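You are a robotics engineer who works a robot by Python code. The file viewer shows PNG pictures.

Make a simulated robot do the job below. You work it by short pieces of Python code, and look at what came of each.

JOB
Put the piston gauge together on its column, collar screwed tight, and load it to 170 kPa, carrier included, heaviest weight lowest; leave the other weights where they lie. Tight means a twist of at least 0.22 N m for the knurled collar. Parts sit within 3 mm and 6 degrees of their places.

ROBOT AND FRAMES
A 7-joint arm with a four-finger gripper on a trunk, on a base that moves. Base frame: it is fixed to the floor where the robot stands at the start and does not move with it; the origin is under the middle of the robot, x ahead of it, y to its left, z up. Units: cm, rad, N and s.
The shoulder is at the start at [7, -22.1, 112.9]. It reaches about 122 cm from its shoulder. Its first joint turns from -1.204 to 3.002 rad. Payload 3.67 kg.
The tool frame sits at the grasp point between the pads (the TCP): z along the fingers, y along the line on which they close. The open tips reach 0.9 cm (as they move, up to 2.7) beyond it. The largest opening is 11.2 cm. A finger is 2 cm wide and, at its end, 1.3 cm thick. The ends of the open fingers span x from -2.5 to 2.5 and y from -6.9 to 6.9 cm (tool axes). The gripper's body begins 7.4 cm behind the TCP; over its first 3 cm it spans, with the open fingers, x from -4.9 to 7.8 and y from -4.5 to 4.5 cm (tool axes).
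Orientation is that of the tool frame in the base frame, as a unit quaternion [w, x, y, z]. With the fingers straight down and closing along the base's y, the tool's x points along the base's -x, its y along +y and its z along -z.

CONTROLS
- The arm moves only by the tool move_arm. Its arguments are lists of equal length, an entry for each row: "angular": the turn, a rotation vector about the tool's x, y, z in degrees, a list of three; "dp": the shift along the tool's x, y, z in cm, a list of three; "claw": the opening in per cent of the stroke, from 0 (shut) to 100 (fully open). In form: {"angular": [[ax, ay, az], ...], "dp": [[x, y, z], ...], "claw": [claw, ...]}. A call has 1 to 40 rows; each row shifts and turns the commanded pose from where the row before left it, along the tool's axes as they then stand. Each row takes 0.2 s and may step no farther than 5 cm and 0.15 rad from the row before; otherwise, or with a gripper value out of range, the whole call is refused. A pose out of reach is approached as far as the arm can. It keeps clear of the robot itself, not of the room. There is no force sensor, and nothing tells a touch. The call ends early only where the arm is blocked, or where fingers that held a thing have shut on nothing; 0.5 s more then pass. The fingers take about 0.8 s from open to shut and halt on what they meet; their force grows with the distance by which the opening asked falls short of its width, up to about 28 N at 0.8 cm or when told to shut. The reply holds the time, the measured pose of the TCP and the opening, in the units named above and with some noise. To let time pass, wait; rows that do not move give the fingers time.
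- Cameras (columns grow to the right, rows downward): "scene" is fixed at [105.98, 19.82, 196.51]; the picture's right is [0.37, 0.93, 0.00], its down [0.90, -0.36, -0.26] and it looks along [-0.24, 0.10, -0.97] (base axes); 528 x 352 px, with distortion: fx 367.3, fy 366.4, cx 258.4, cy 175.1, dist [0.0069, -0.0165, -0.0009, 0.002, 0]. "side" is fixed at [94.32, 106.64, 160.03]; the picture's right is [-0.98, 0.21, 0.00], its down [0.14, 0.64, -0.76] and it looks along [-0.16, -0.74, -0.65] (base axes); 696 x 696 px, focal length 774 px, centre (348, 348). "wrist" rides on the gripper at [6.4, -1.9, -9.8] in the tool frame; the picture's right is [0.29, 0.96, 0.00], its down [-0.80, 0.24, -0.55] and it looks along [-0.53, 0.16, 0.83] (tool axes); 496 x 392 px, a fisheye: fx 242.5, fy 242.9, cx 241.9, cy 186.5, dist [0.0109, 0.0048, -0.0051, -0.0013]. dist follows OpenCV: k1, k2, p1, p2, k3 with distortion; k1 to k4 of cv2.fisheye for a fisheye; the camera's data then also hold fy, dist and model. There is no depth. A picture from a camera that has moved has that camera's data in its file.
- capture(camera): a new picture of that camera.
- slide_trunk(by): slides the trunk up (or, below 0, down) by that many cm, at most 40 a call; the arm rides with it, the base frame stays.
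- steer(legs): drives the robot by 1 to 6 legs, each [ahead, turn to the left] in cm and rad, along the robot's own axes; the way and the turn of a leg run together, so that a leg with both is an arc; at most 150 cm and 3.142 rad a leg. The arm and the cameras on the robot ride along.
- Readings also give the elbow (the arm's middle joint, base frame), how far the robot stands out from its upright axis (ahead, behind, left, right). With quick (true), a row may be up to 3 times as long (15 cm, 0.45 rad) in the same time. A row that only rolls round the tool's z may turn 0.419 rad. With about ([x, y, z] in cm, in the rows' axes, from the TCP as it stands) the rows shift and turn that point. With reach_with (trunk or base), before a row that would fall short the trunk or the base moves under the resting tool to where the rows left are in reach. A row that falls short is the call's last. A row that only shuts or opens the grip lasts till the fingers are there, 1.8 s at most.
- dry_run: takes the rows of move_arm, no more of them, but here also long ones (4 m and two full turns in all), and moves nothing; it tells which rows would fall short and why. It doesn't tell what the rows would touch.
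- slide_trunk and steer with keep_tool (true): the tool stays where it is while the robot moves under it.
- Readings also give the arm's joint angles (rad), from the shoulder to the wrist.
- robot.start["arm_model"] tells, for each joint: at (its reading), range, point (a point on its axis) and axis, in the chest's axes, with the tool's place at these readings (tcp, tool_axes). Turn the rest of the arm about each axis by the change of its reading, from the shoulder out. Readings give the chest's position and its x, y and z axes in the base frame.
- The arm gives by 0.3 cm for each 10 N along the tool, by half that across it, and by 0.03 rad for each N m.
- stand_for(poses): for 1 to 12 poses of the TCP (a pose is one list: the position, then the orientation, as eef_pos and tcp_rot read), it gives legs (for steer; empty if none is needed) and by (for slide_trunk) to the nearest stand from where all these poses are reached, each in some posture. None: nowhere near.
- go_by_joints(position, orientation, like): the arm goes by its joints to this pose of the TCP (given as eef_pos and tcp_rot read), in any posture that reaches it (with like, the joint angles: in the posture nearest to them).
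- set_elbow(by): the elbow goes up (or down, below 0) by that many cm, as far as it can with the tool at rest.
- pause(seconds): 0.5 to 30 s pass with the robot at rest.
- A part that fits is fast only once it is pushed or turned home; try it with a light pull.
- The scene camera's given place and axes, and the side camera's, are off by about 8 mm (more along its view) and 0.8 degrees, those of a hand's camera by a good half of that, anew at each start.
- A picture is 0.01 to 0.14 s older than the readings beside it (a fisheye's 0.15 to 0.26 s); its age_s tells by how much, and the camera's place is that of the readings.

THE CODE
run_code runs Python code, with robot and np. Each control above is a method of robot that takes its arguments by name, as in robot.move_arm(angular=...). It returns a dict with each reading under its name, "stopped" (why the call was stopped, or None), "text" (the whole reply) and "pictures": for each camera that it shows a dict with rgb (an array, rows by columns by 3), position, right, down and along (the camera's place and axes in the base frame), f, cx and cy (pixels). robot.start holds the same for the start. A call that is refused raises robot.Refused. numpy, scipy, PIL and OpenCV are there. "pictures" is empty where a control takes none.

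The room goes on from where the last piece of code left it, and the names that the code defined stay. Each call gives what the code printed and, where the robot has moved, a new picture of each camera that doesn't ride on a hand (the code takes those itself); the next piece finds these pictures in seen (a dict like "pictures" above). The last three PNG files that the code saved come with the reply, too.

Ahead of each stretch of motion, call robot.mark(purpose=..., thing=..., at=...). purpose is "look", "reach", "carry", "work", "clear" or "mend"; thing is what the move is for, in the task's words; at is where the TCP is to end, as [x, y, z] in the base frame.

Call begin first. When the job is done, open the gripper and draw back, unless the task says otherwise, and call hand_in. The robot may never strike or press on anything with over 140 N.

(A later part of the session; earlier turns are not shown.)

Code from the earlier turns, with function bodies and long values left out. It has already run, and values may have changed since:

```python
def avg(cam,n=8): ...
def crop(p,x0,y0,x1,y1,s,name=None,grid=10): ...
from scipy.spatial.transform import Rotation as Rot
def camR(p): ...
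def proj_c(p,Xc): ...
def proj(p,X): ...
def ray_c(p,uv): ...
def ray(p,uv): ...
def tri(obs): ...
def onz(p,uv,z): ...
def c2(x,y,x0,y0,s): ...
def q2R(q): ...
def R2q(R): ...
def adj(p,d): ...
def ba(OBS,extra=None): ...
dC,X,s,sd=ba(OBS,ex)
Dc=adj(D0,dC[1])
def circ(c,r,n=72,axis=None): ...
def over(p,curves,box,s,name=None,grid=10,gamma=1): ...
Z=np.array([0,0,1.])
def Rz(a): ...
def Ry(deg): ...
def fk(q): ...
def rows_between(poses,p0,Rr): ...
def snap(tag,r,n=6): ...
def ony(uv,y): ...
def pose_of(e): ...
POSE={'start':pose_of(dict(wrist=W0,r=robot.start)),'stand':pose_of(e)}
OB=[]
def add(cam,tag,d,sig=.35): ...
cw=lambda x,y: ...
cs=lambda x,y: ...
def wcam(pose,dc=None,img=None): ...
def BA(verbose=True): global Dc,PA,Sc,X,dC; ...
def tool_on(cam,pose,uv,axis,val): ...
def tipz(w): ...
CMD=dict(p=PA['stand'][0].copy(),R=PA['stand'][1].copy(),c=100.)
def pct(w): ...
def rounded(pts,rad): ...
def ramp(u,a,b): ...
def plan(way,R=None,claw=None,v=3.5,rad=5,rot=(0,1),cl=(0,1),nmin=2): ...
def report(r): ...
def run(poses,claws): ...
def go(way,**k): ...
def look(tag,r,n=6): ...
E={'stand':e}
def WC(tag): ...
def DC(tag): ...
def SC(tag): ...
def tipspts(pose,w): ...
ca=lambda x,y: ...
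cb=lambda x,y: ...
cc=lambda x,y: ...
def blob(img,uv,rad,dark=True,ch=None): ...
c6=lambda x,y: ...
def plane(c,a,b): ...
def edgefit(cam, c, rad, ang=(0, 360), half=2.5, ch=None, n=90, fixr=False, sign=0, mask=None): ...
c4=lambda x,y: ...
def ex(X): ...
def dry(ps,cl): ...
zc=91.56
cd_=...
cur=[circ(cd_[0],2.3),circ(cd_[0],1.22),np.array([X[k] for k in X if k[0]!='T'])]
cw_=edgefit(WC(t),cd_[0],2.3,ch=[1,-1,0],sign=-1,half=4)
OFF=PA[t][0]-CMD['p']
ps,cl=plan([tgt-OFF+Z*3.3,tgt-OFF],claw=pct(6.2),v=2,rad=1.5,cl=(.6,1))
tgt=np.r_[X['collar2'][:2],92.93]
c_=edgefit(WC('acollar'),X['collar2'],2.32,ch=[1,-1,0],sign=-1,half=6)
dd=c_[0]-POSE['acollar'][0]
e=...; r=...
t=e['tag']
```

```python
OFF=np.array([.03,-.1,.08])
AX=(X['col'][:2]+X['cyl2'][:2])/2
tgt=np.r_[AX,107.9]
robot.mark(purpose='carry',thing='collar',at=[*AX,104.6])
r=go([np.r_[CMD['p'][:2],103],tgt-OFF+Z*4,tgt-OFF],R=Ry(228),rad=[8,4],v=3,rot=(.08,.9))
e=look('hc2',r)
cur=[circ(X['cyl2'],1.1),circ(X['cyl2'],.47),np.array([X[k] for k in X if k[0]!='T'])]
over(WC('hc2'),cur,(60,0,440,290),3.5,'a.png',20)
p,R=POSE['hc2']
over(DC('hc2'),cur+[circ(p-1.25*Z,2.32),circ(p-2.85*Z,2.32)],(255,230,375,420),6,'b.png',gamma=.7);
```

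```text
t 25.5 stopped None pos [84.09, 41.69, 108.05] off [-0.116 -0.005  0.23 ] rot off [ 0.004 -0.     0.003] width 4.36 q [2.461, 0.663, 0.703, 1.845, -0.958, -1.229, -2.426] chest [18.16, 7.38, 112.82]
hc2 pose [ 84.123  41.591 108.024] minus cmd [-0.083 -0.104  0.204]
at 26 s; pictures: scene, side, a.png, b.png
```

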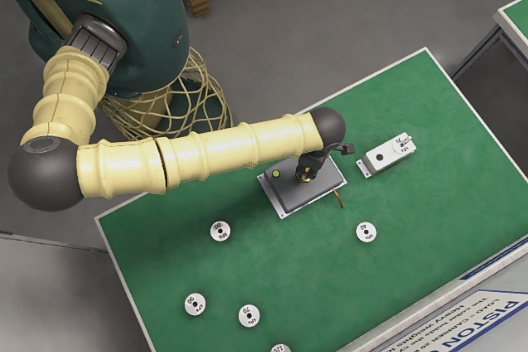

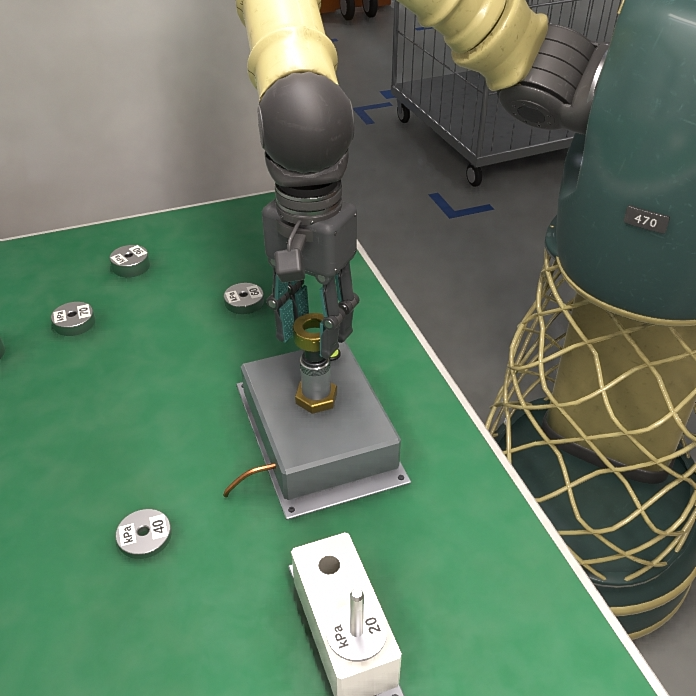

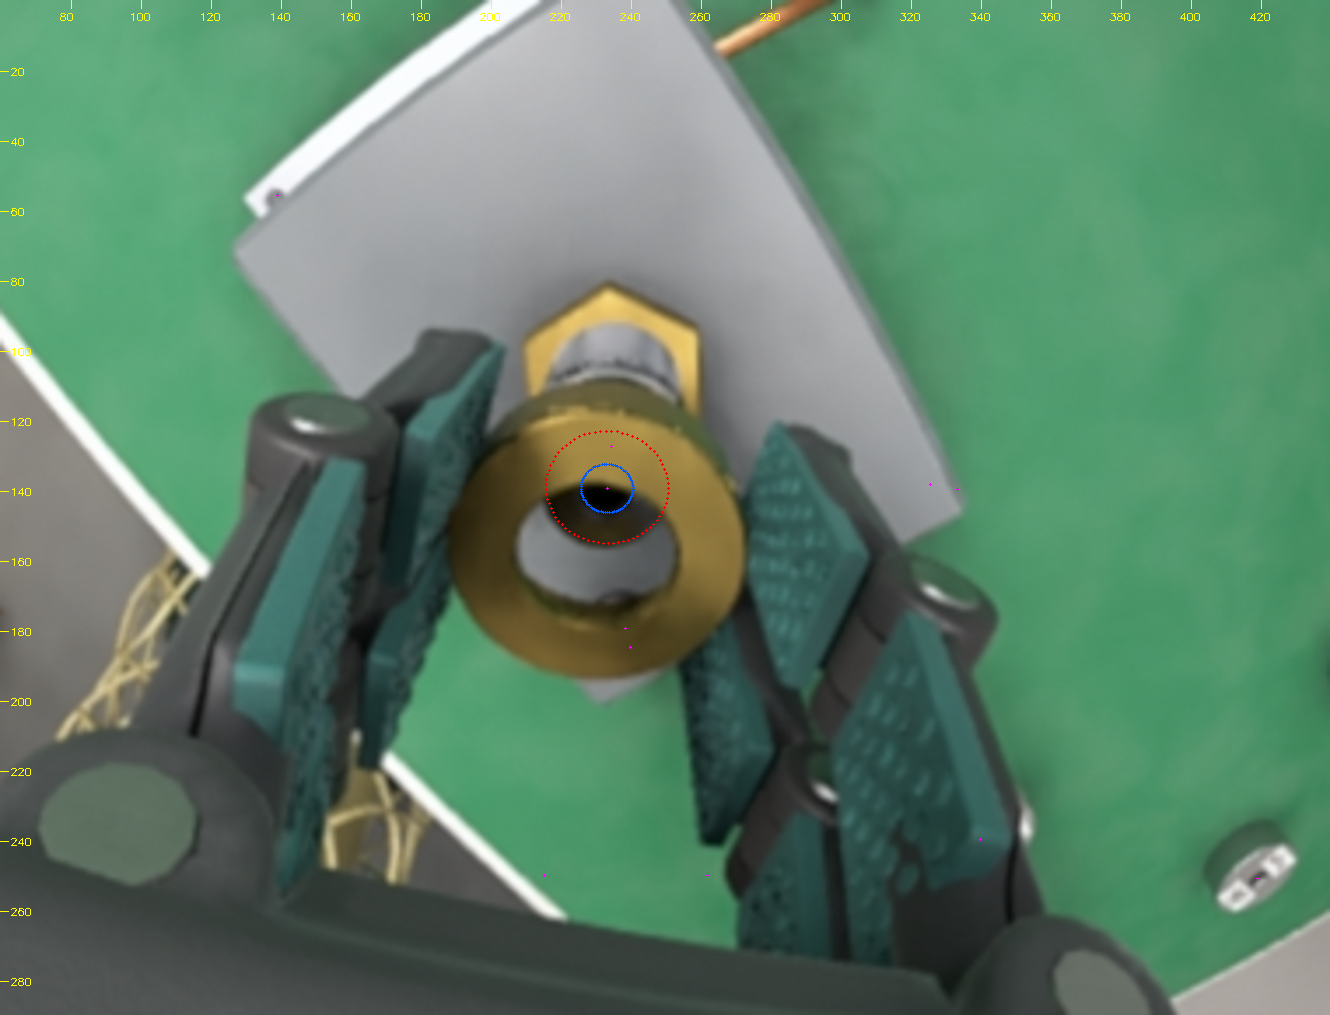

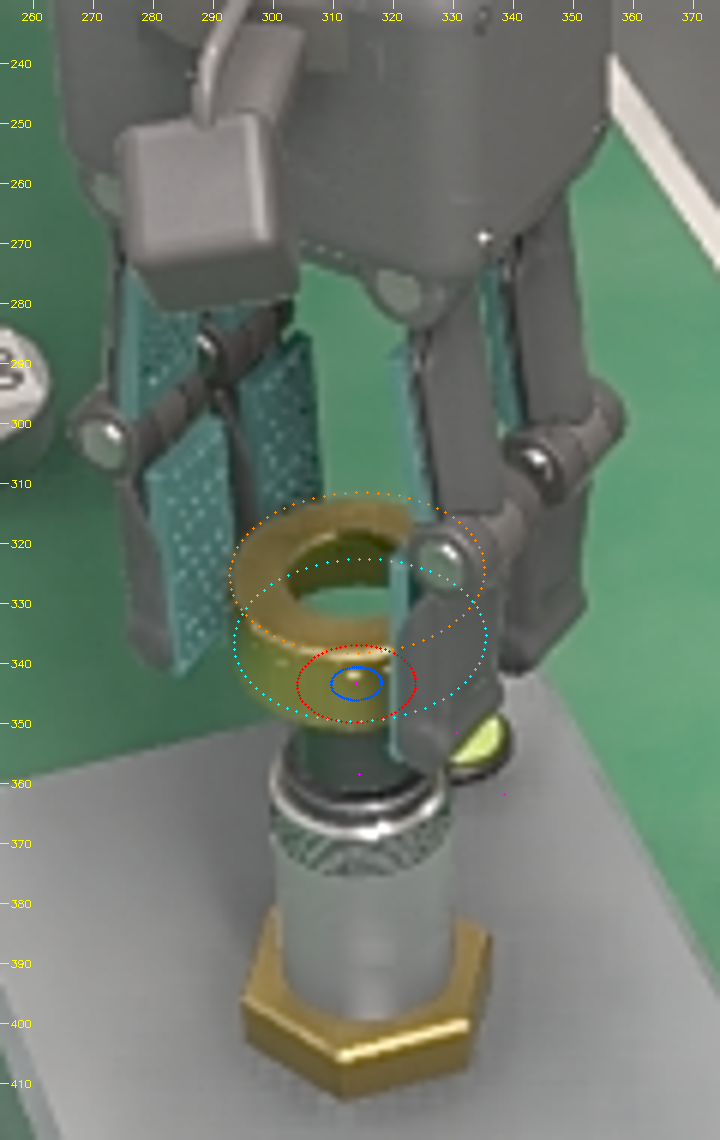

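```python
t='hc2';p,R=POSE[t]
for dz in (1.15,1.25,1.35):
    print(dz,edgefit(WC(t),p-dz*Z,2.32,ch=[1,0,-1],sign=-1,ang=(100,330)),edgefit(DC(t),p-dz*Z,2.32,ch=[1,-1,0],sign=-1,ang=(-115,30),fixr=True))
print('cyl top',edgefit(WC(t),X['cyl2'],1.11,ang=(150,275),fixr=True))
hexz=X['col'][2]-4.9
for tt,a in(('hc2',(-40,100)),('rcyl',(175,315)),('hcol',(175,315))): print('foot',tt,edgefit(WC(tt),np.r_[AX,hexz],1.66,ch=[1,0,-1],sign=1,ang=a,fixr=True))
print('foot side',edgefit(DC(t),np.r_[AX,hexz],1.66,ch=[1,0,-1],sign=1,ang=(-5,170)))
print(AX,r['elbow'])
over(WC(t),[circ(X['cyl2'],1.11),circ(p-1.25*Z,2.32),circ(p-1.25*Z,1.25),circ(np.r_[AX,hexz],1.66)],(180,75,285,200),9,'a.png');
```

```text
1.15 (array([ 84.166,  41.655, 106.874]), np.float64(2.268), np.float64(0.009)) (array([ 84.209,  41.859, 106.874]), 2.32, np.float64(0.027))
1.25 (array([ 84.139,  41.611, 106.774]), np.float64(2.288), np.float64(0.008)) (array([ 84.191,  41.73 , 106.774]), 2.32, np.float64(0.027))
1.35 (array([ 84.113,  41.566, 106.674]), np.float64(2.308), np.float64(0.009)) (array([ 84.175,  41.604, 106.674]), 2.32, np.float64(0.023))
cyl top (array([ 84.151,  41.537, 104.106]), 1.11, np.float64(0.01))
foot hc2 (array([84.189, 41.553, 96.952]), 1.66, np.float64(0.01))
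foot rcyl (array([84.229, 41.55 , 96.952]), 1.66, np.float64(0.01))
foot hcol (array([84.31 , 41.483, 96.952]), 1.66, np.float64(0.012))
foot side (array([84.23 , 41.558, 96.952]), np.float64(1.705), np.float64(0.002))
[84.236 41.595] [80.39, -4.46, 143.88]
at 26 s; pictures: a.png
```

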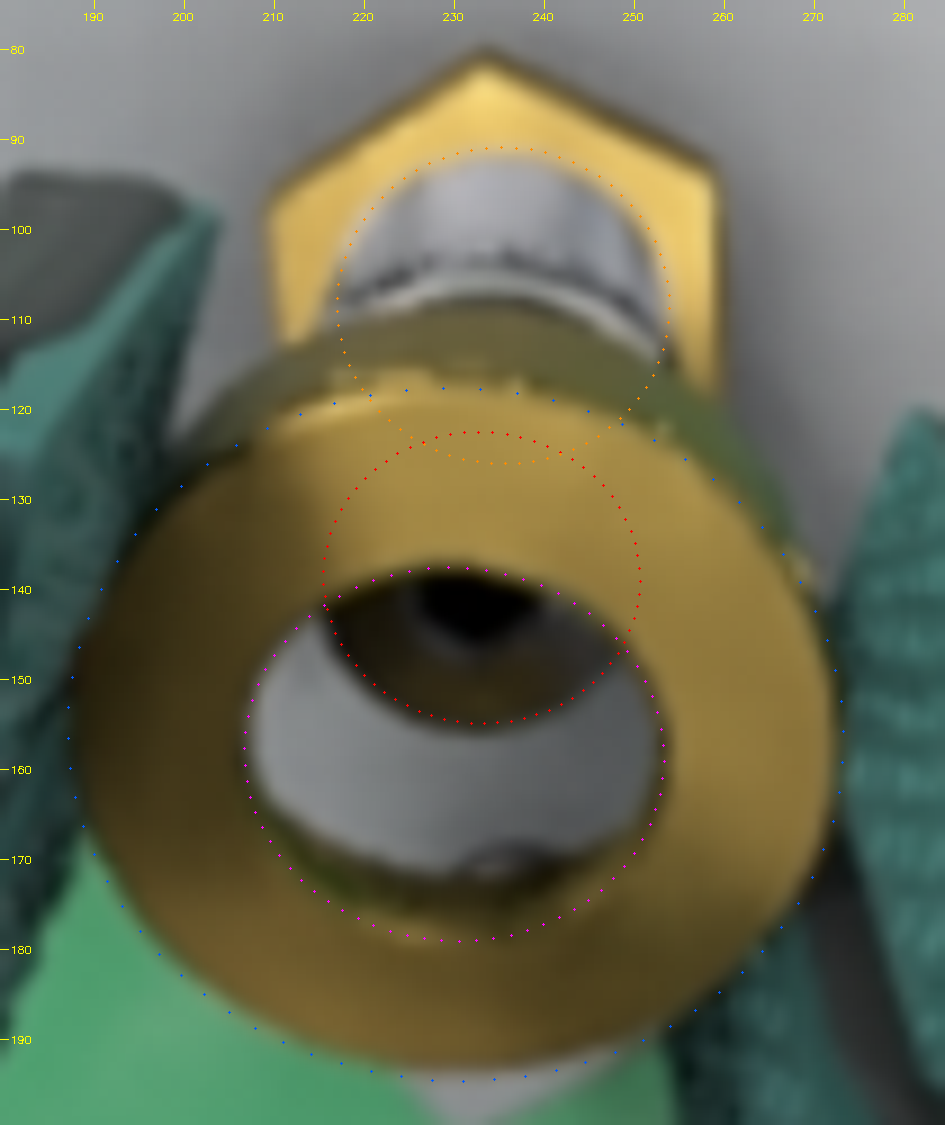

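```python
YAW=245
p0=CMD['p']+[.04,-.05,0]
r=go([p0-Z*.9,p0-Z*3.35],R=Ry(YAW),v=.8,rad=.4,rot=(0,.55))
e=look('c1',r,4)
def collar_state(t,yaw,show=True):
    p,R=POSE[t]; a=yaw-228
    cw=edgefit(WC(t),p-1.25*Z,2.29,ch=[1,0,-1],sign=-1,ang=(100+a,330+a),half=4)
    ft=edgefit(WC(t),np.r_[AX,hexz],1.66,ch=[1,0,-1],sign=1,ang=(-20+a,80+a),fixr=True)
    print('collar in tool',R.T@(cw[0]-p),cw[1:],'foot-p',ft[0]-p,ft[2])
    if show:
        over(WC(t),[circ(X['cyl2'],1.11),circ(p-1.25*Z,2.29)],(150,60,320,230),5,'a.png')
        over(DC(t),[circ(np.r_[AX,p[2]-1.3],2.32),circ(np.r_[AX,p[2]-2.9],2.32)],(265,290,365,420),7,'b.png',gamma=.7)
collar_state('c1',YAW)
```

```text
t 27.3 stopped None pos [84.17, 41.52, 104.54] off [-0.076 -0.125  0.07 ] rot off [ 0.003  0.002 -0.003] width 4.36 q [2.393, 0.695, 0.737, 1.868, -1.026, -1.215, -2.681] chest [18.16, 7.36, 112.88]
c1 pose [ 84.219  41.531 104.506] minus cmd [-0.027 -0.114  0.036]
collar in tool [0.037 0.005 1.25 ] (np.float64(2.296), np.float64(0.014)) foot-p [ 0.045  0.109 -7.555] 0.01
at 27 s; pictures: scene, side, a.png, b.png
```

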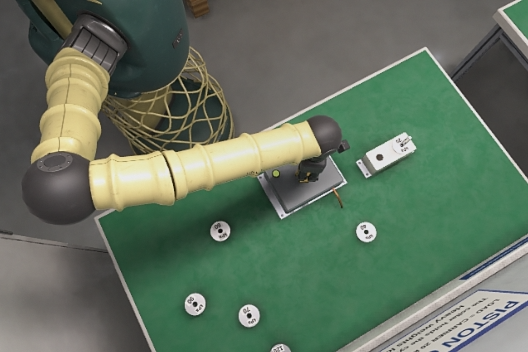

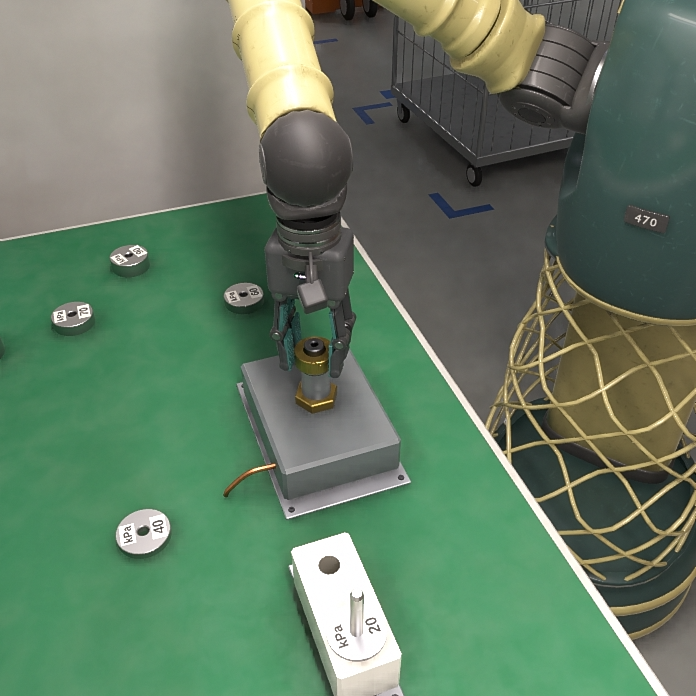

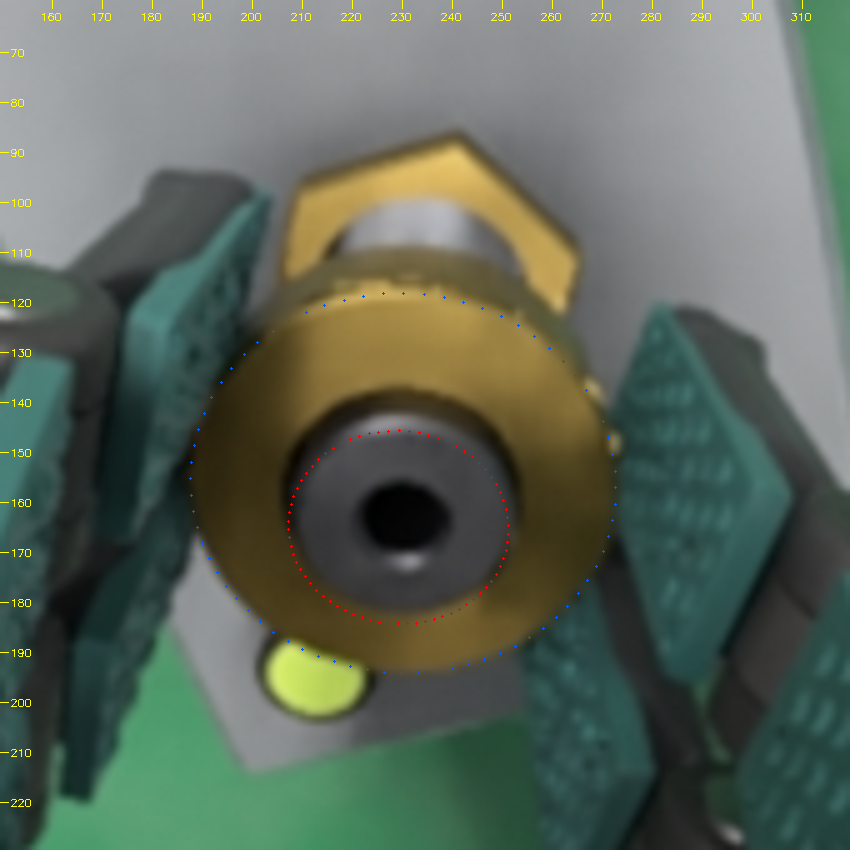

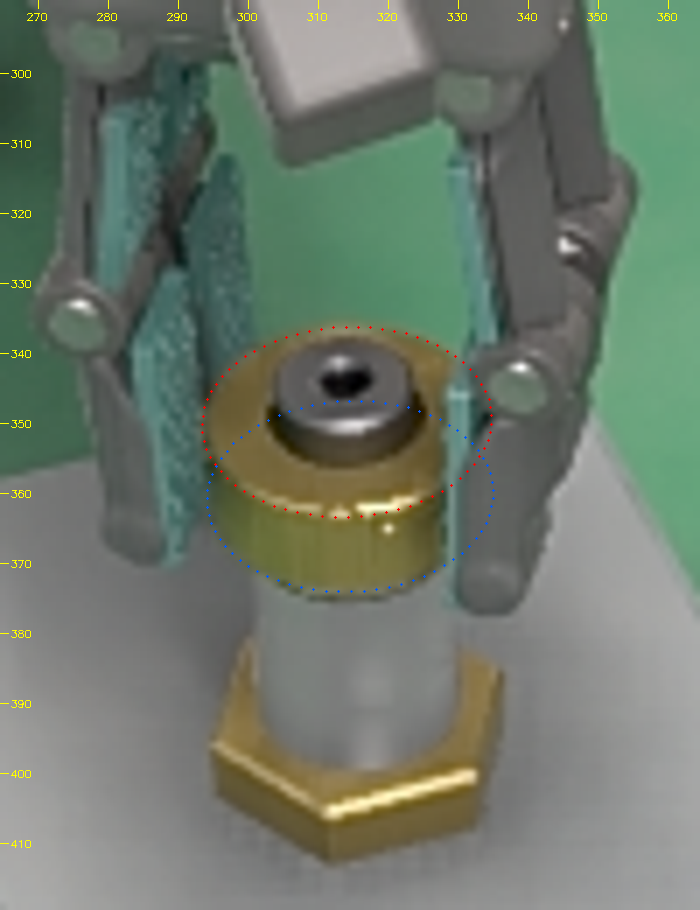

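```python
def collar_z(t,ang=(-150,-10),z0=None):
    z=POSE[t][0][2]-1.28 if z0 is None else z0
    c,_,q=edgefit(DC(t),np.r_[AX,z],2.3,ch=[1,-1,0],sign=-1,ang=ang,fixr=True,half=3)
    uv=proj(Dc,c); d=ray(Dc,uv)[0]; s=(AX[1]-Dc['position'][1])/d[1]; return Dc['position']+s*d,q
def fkw(r):
    a,B,_=fk(r['joint angles']); C=np.array(r['chest axes']).T; return np.array(r['chest position'])+C@a, C@B
r=go([CMD['p']+[0,.03,-.55]],v=.3)
e=look('c2',r,4)
collar_state('c2',YAW)
for t in('c1','c2'): print(t,collar_z(t,(-60,10)),fkw(E[t]['r'])[0])
```

```text
t 27.9 stopped None pos [84.17, 41.51, 104.54] off [-0.076 -0.165  0.62 ] rot off [ 0.003  0.002 -0.003] width 4.36 q [2.393, 0.695, 0.735, 1.868, -1.03, -1.211, -2.681] chest [17.98, 7.35, 112.93]
c2 pose [ 84.211  41.55  104.479] minus cmd [-0.036 -0.125  0.559]
collar in tool [ 0.039 -0.001  1.25 ] (np.float64(2.294), np.float64(0.012)) foot-p [ 0.016  0.077 -7.528] 0.011
c1 (array([ 84.268,  41.595, 103.209]), np.float64(0.014)) [ 84.236  41.484 104.492]
c2 (array([ 84.27 ,  41.595, 103.23 ]), np.float64(0.014)) [ 84.191  41.502 104.496]
at 28 s; pictures: scene, side, a.png, b.png
```

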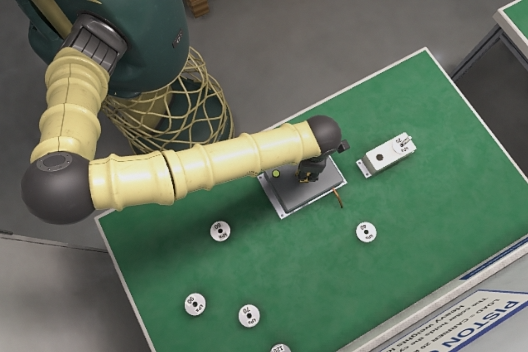

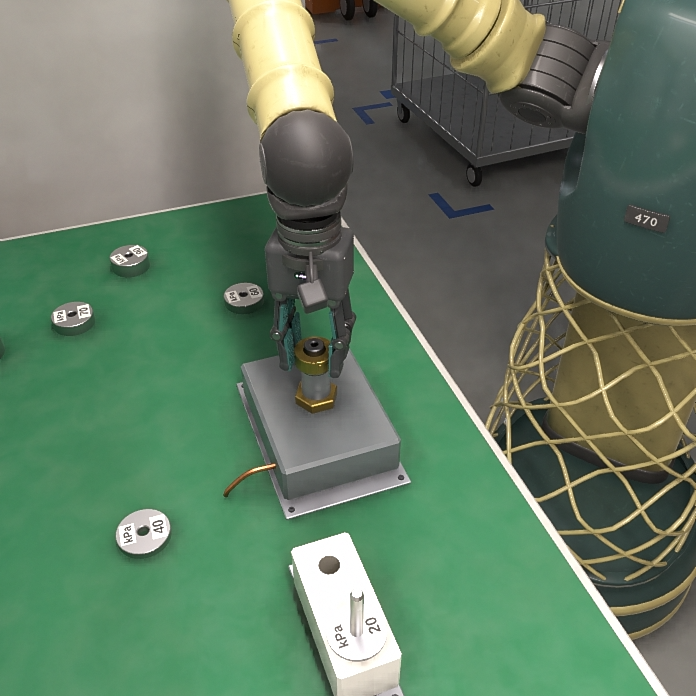

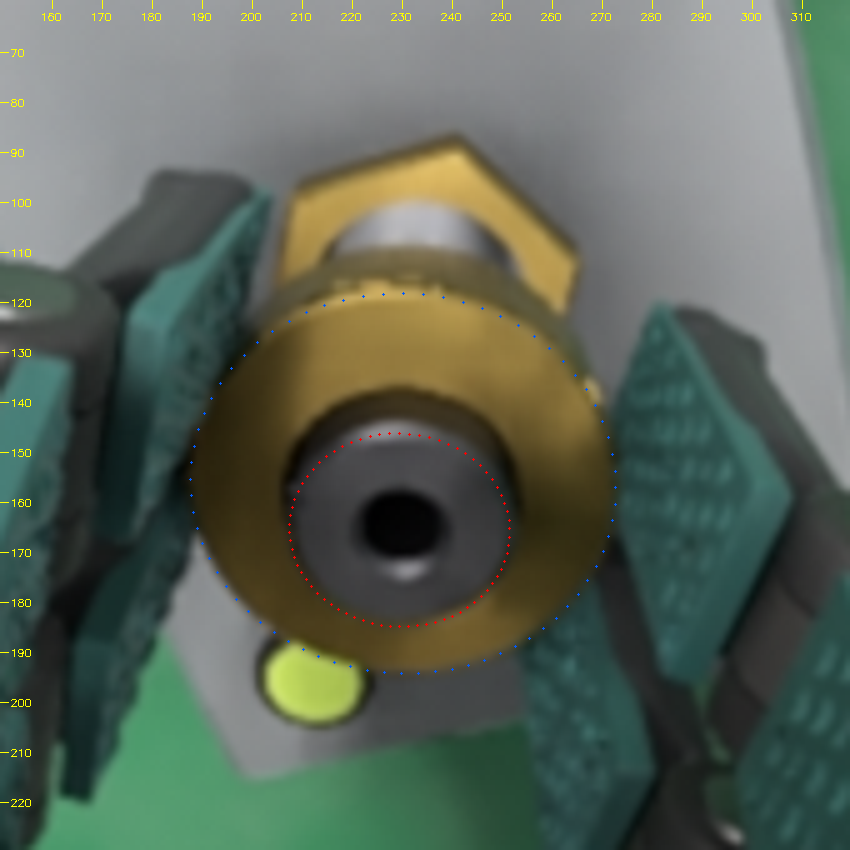

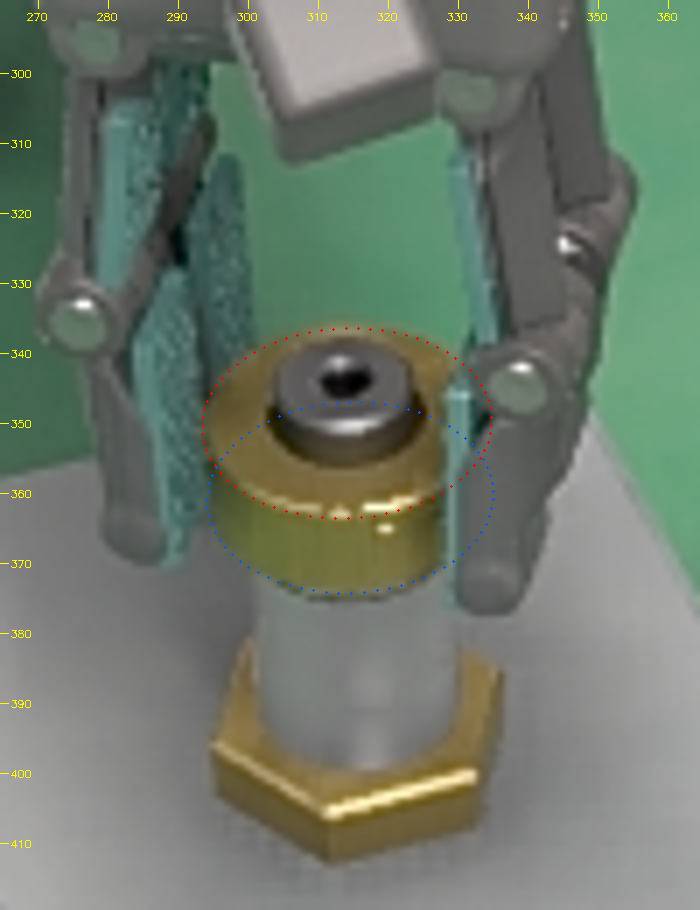

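```python
def turn(deg,dz=0,step=18,dxy=(0,0),claw=None):
    global YAW
    n=max(1,int(np.ceil(abs(deg)/step))); p0=CMD['p'].copy()
    ps=[(p0+np.r_[dxy,dz]*(i+1)/n,Ry(YAW-deg*(i+1)/n)) for i in range(n)]
    r=run(ps,[CMD['c'] if claw is None else claw]*n); YAW-=deg; return r
robot.mark(purpose='work',thing='collar',at=[*AX,104.0])
r=turn(90)
e=look('c3',r,4)
collar_state('c3',YAW); print(fkw(r)[0])
```

```text
t 29.3 stopped None pos [84.15, 41.54, 104.4] off [-0.096 -0.135  0.48 ] rot off [ 0.003 -0.003  0.003] width 4.33 q [2.545, 0.51, 0.466, 1.869, -0.803, -1.023, -1.271] chest [17.94, 7.35, 112.84]
c3 pose [ 84.167  41.596 104.403] minus cmd [-0.079 -0.08   0.483]
collar in tool [0.005 0.003 1.25 ] (np.float64(2.281), np.float64(0.012)) foot-p [ 0.044 -0.051 -7.452] 0.009
[ 84.14   41.484 104.379]
at 29 s; pictures: scene, side, a.png, b.png
```

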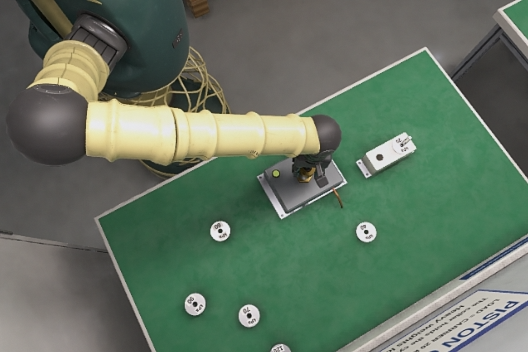

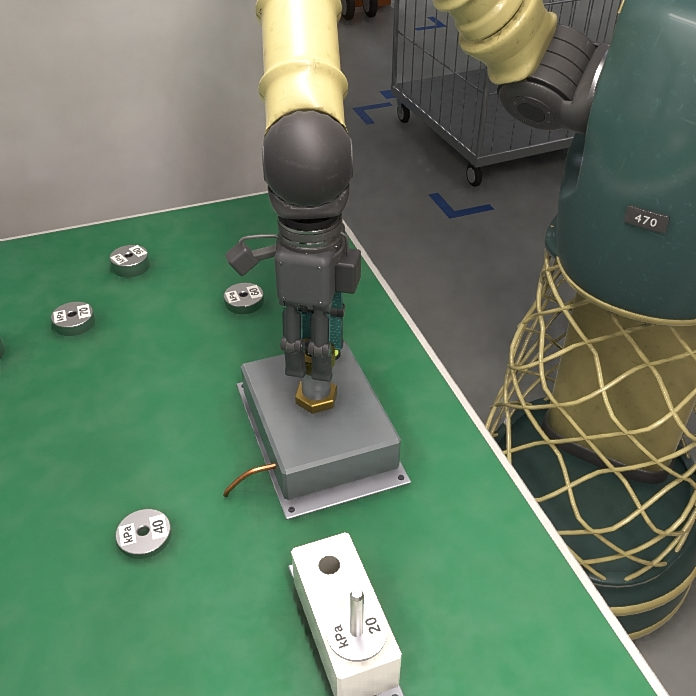

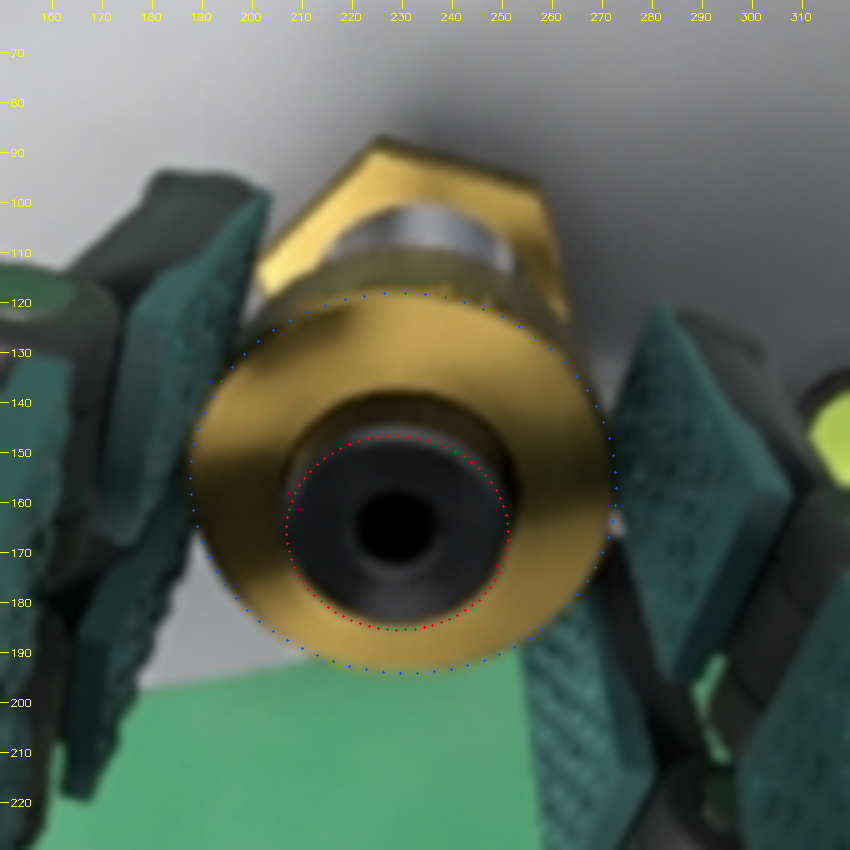

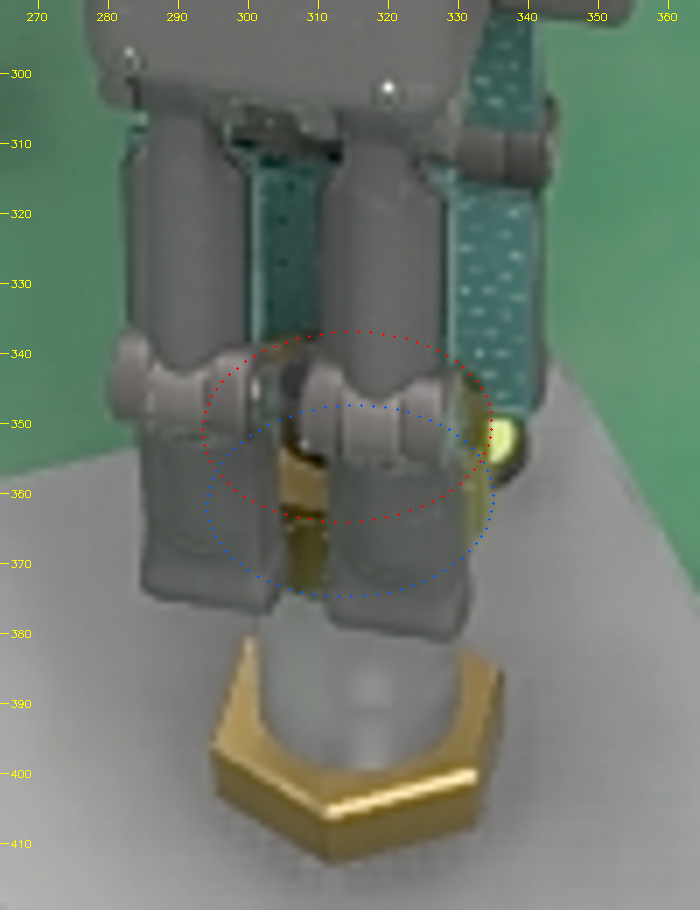

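```python
def lag(r): return Rot.from_matrix(q2R(r['tcp_rot'])@CMD['R'].T).as_rotvec()[2]
r=turn(80,dz=-.02)
e=look('c4',r,4)
collar_state('c4',YAW); print(fkw(r)[0],collar_z('c4',[(-150,-125),(-70,-40),(35,125)]),collar_z('c2',[(-150,-125),(-70,-40),(35,110)]))
```

```text
t 30.7 stopped None pos [84.16, 41.68, 104.29] off [-0.086  0.005  0.39 ] rot off [ 0.001 -0.002  0.001] width 4.33 q [2.641, 0.246, 0.199, 1.868, -0.417, -0.85, -0.18] chest [18.1, 7.43, 112.87]
c4 pose [ 84.23   41.657 104.325] minus cmd [-0.016 -0.018  0.425]
collar in tool [-0.048  0.01   1.25 ] (np.float64(2.3), np.float64(0.024)) foot-p [ 0.004 -0.102 -7.373] 0.01
[ 84.32   41.564 104.34 ] (array([ 84.23 ,  41.595, 103.133]), np.float64(0.052)) (array([ 84.24 ,  41.595, 103.184]), np.float64(0.043))
at 31 s; pictures: scene, side, a.png, b.png
```

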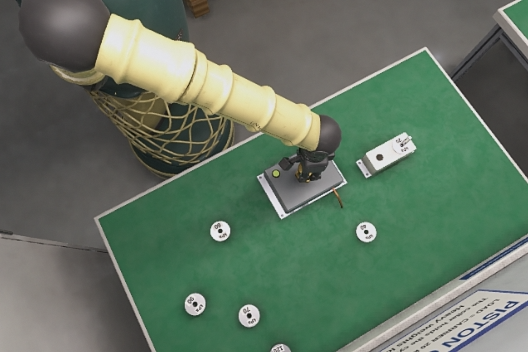

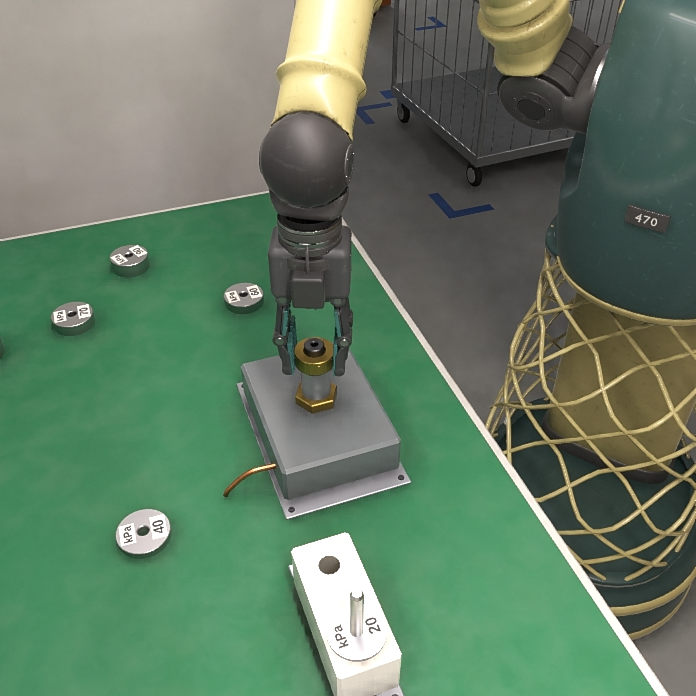

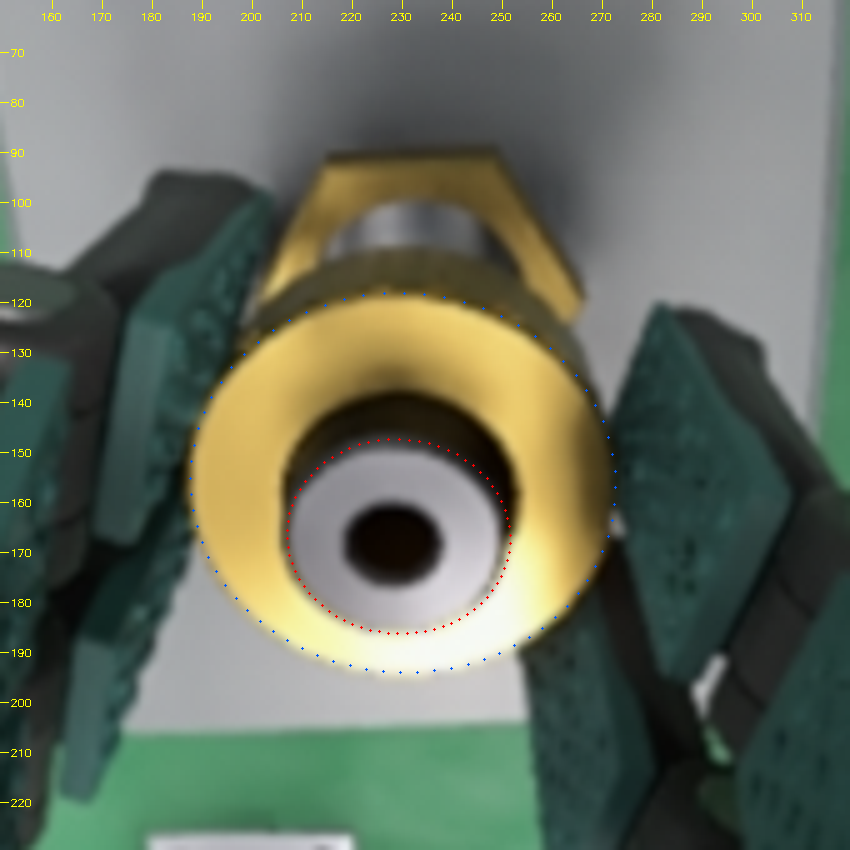

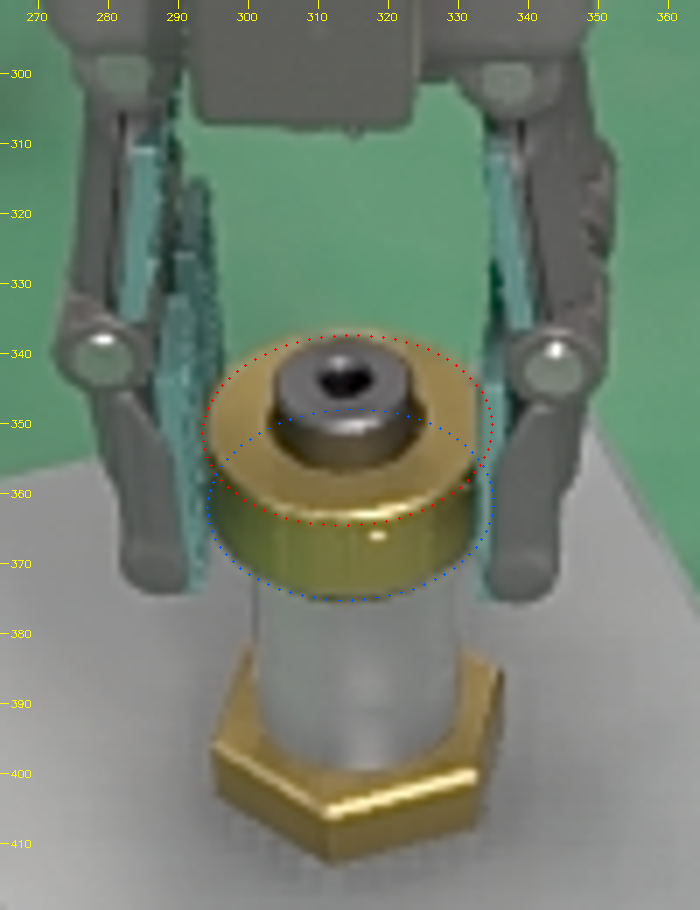

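```python
for i in range(2):
    r=turn(85,dz=.03 if i==0 else -.03,claw=pct(3.8),step=20)
    if lag(r)>.011 or r['stopped']: break
e=look('c5',r,4)
collar_state('c5',YAW); print(YAW,fkw(r)[0],r['elbow'])
```

```text
t 32.0 stopped None pos [84.21, 41.61, 104.25] off [-0.036 -0.065  0.32 ] rot off [ 0.006 -0.001  0.002] width 4.33 q [2.663, -0.061, -0.059, 1.869, 0.12, -0.796, 0.845] chest [18.02, 7.48, 112.84]
t 33.4 stopped None pos [84.27, 41.65, 104.15] off [ 0.024 -0.025  0.25 ] rot off [ 0.001 -0.001  0.007] width 4.33 q [2.641, -0.225, -0.197, 1.868, 0.393, -0.843, 2.098] chest [18.03, 7.46, 112.8]
c5 pose [ 84.266  41.578 104.185] minus cmd [ 0.02  -0.097  0.285]
collar in tool [-0.05   0.002  1.25 ] (np.float64(2.31), np.float64(0.001)) foot-p [-0.027  0.053 -7.233] 0.009
-95 [ 84.273  41.585 104.235] [50.49, 23.76, 155.9]
at 33 s; pictures: scene, side, a.png, b.png
```

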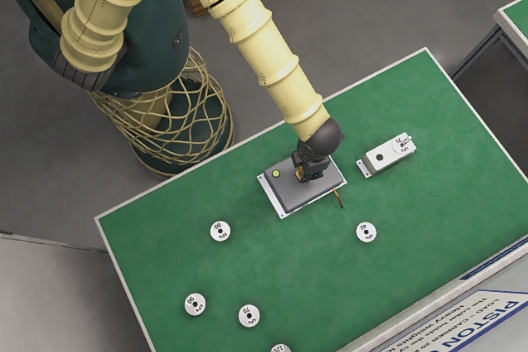

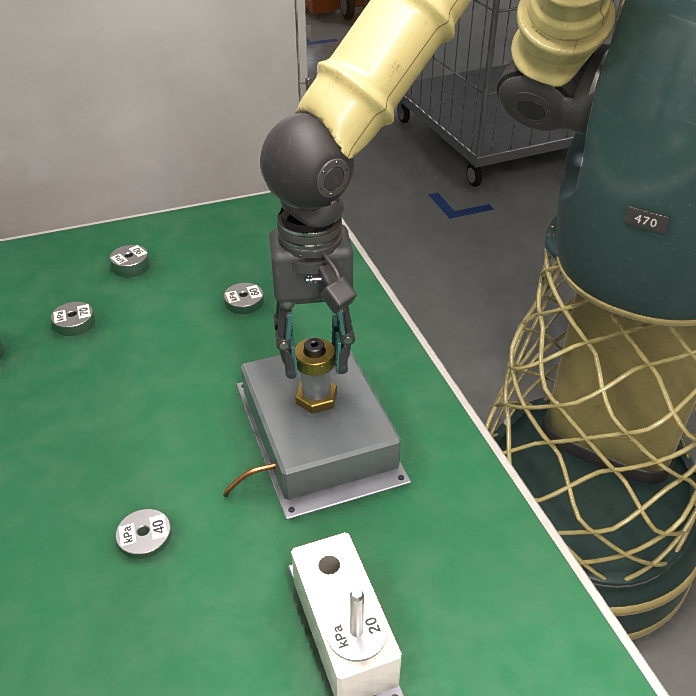

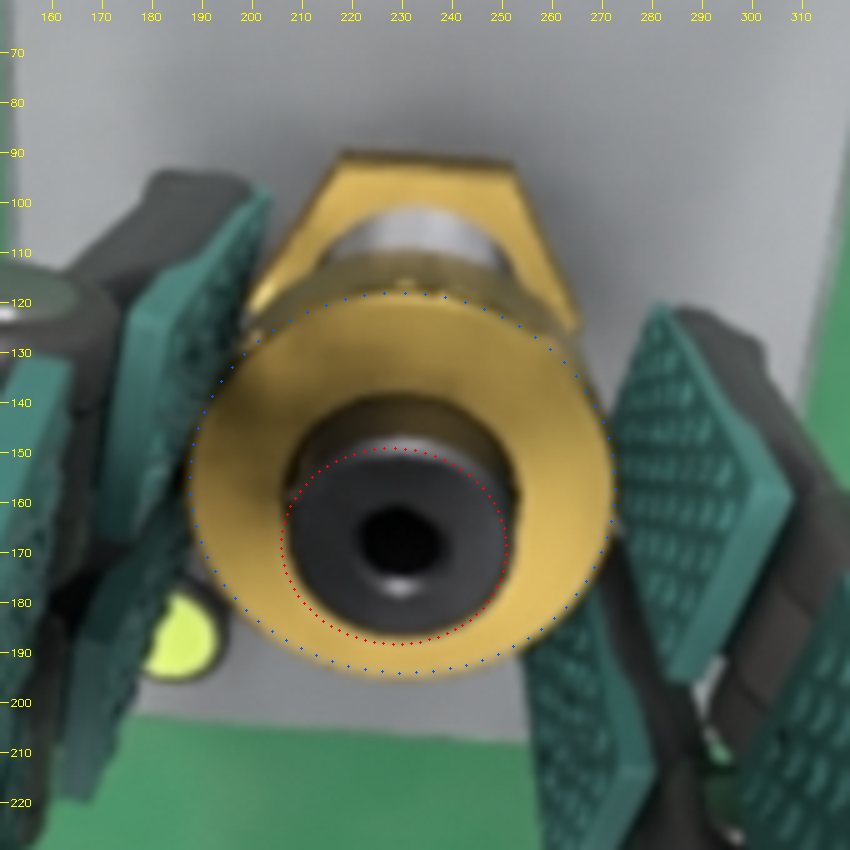

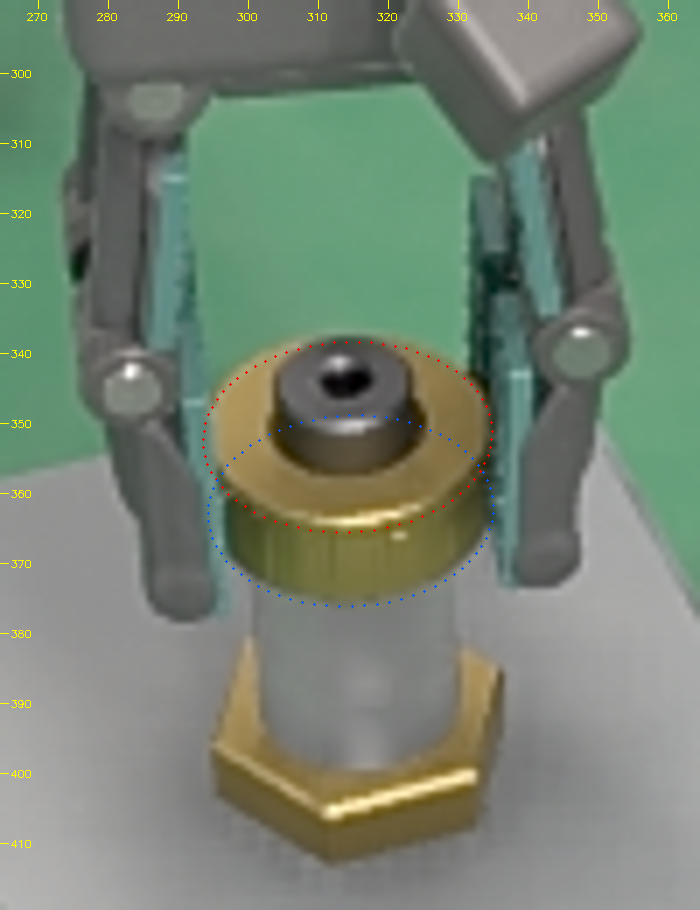

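```python
r=turn(40,dz=-.02,step=20)
e=look('c6',r,4)
print(YAW,fkw(r)[0],r['elbow'])
ps=[(CMD['p'],Ry(YAW+380*(i+1)/17)) for i in range(17)]; dry(ps,[55]*17)
```

```text
t 34.4 stopped None pos [84.27, 41.65, 104.13] off [ 0.024 -0.025  0.25 ] rot off [-0.002 -0.005 -0.006] width 4.33 q [2.639, -0.234, -0.201, 1.868, 0.401, -0.845, 2.801] chest [18.03, 7.36, 112.84]
c6 pose [ 84.272  41.533 104.149] minus cmd [ 0.026 -0.142  0.269]
-135 [ 84.183  41.555 104.185] [50.22, 24.08, 155.88]
every row is in reach
at 34 s; pictures: scene, side
```

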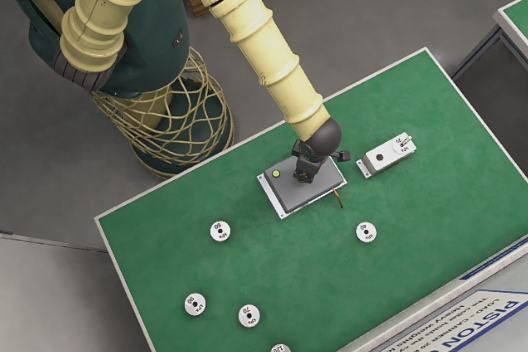

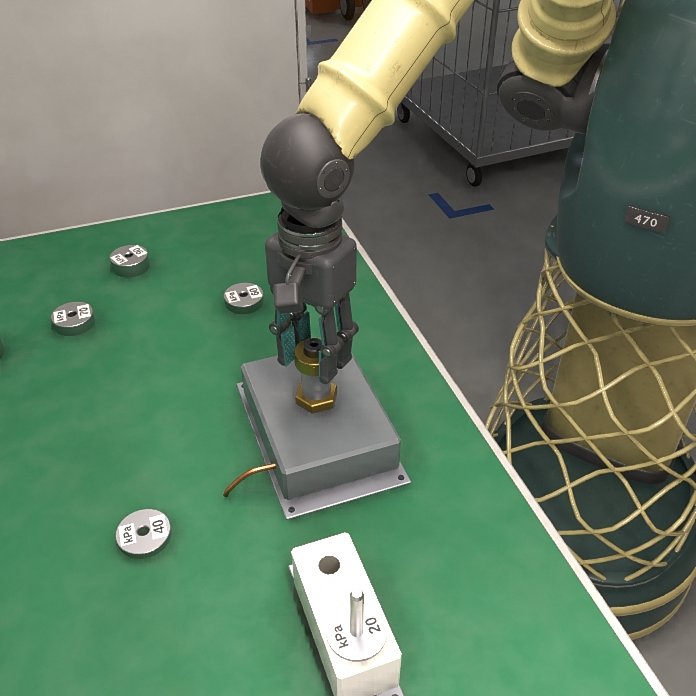

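```python
robot.mark(purpose='reach',thing='collar',at=[*AX,104.0])
p=CMD['p'].copy(); n=16
ps=[(p,Ry(YAW))]+[(p,Ry(YAW+365*(i+1)/n)) for i in range(n)]
r=run(ps,[pct(6.0)]*(n+1)); YAW+=365
e=look('c7',r,4); collar_state('c7',YAW)
if not r['stopped'] and abs(lag(r))<.02:
    r=run([(p,Ry(YAW))],[pct(3.8)])
```

```text
t 38.5 stopped None pos [84.19, 41.54, 104.07] off [-0.056 -0.135  0.19 ] rot off [ 0.002  0.001 -0.001] width 6.01 q [2.283, 0.766, 0.894, 1.869, -1.129, -1.312, -2.36] chest [18.03, 7.4, 112.81]
c7 pose [ 84.217  41.583 104.033] minus cmd [-0.029 -0.092  0.153]
collar in tool [-0.205 -0.002  1.25 ] (np.float64(2.35), np.float64(0.011)) foot-p [-0.054  0.021 -7.082] 0.01
t 39.8 stopped None pos [84.22, 41.52, 104.05] off [-0.026 -0.155  0.17 ] rot off [ 0.002  0.001 -0.004] width 4.37 q [2.285, 0.764, 0.892, 1.869, -1.129, -1.312, -2.356] chest [18.04, 7.38, 112.72]
at 40 s; pictures: scene, side, a.png, b.png
```

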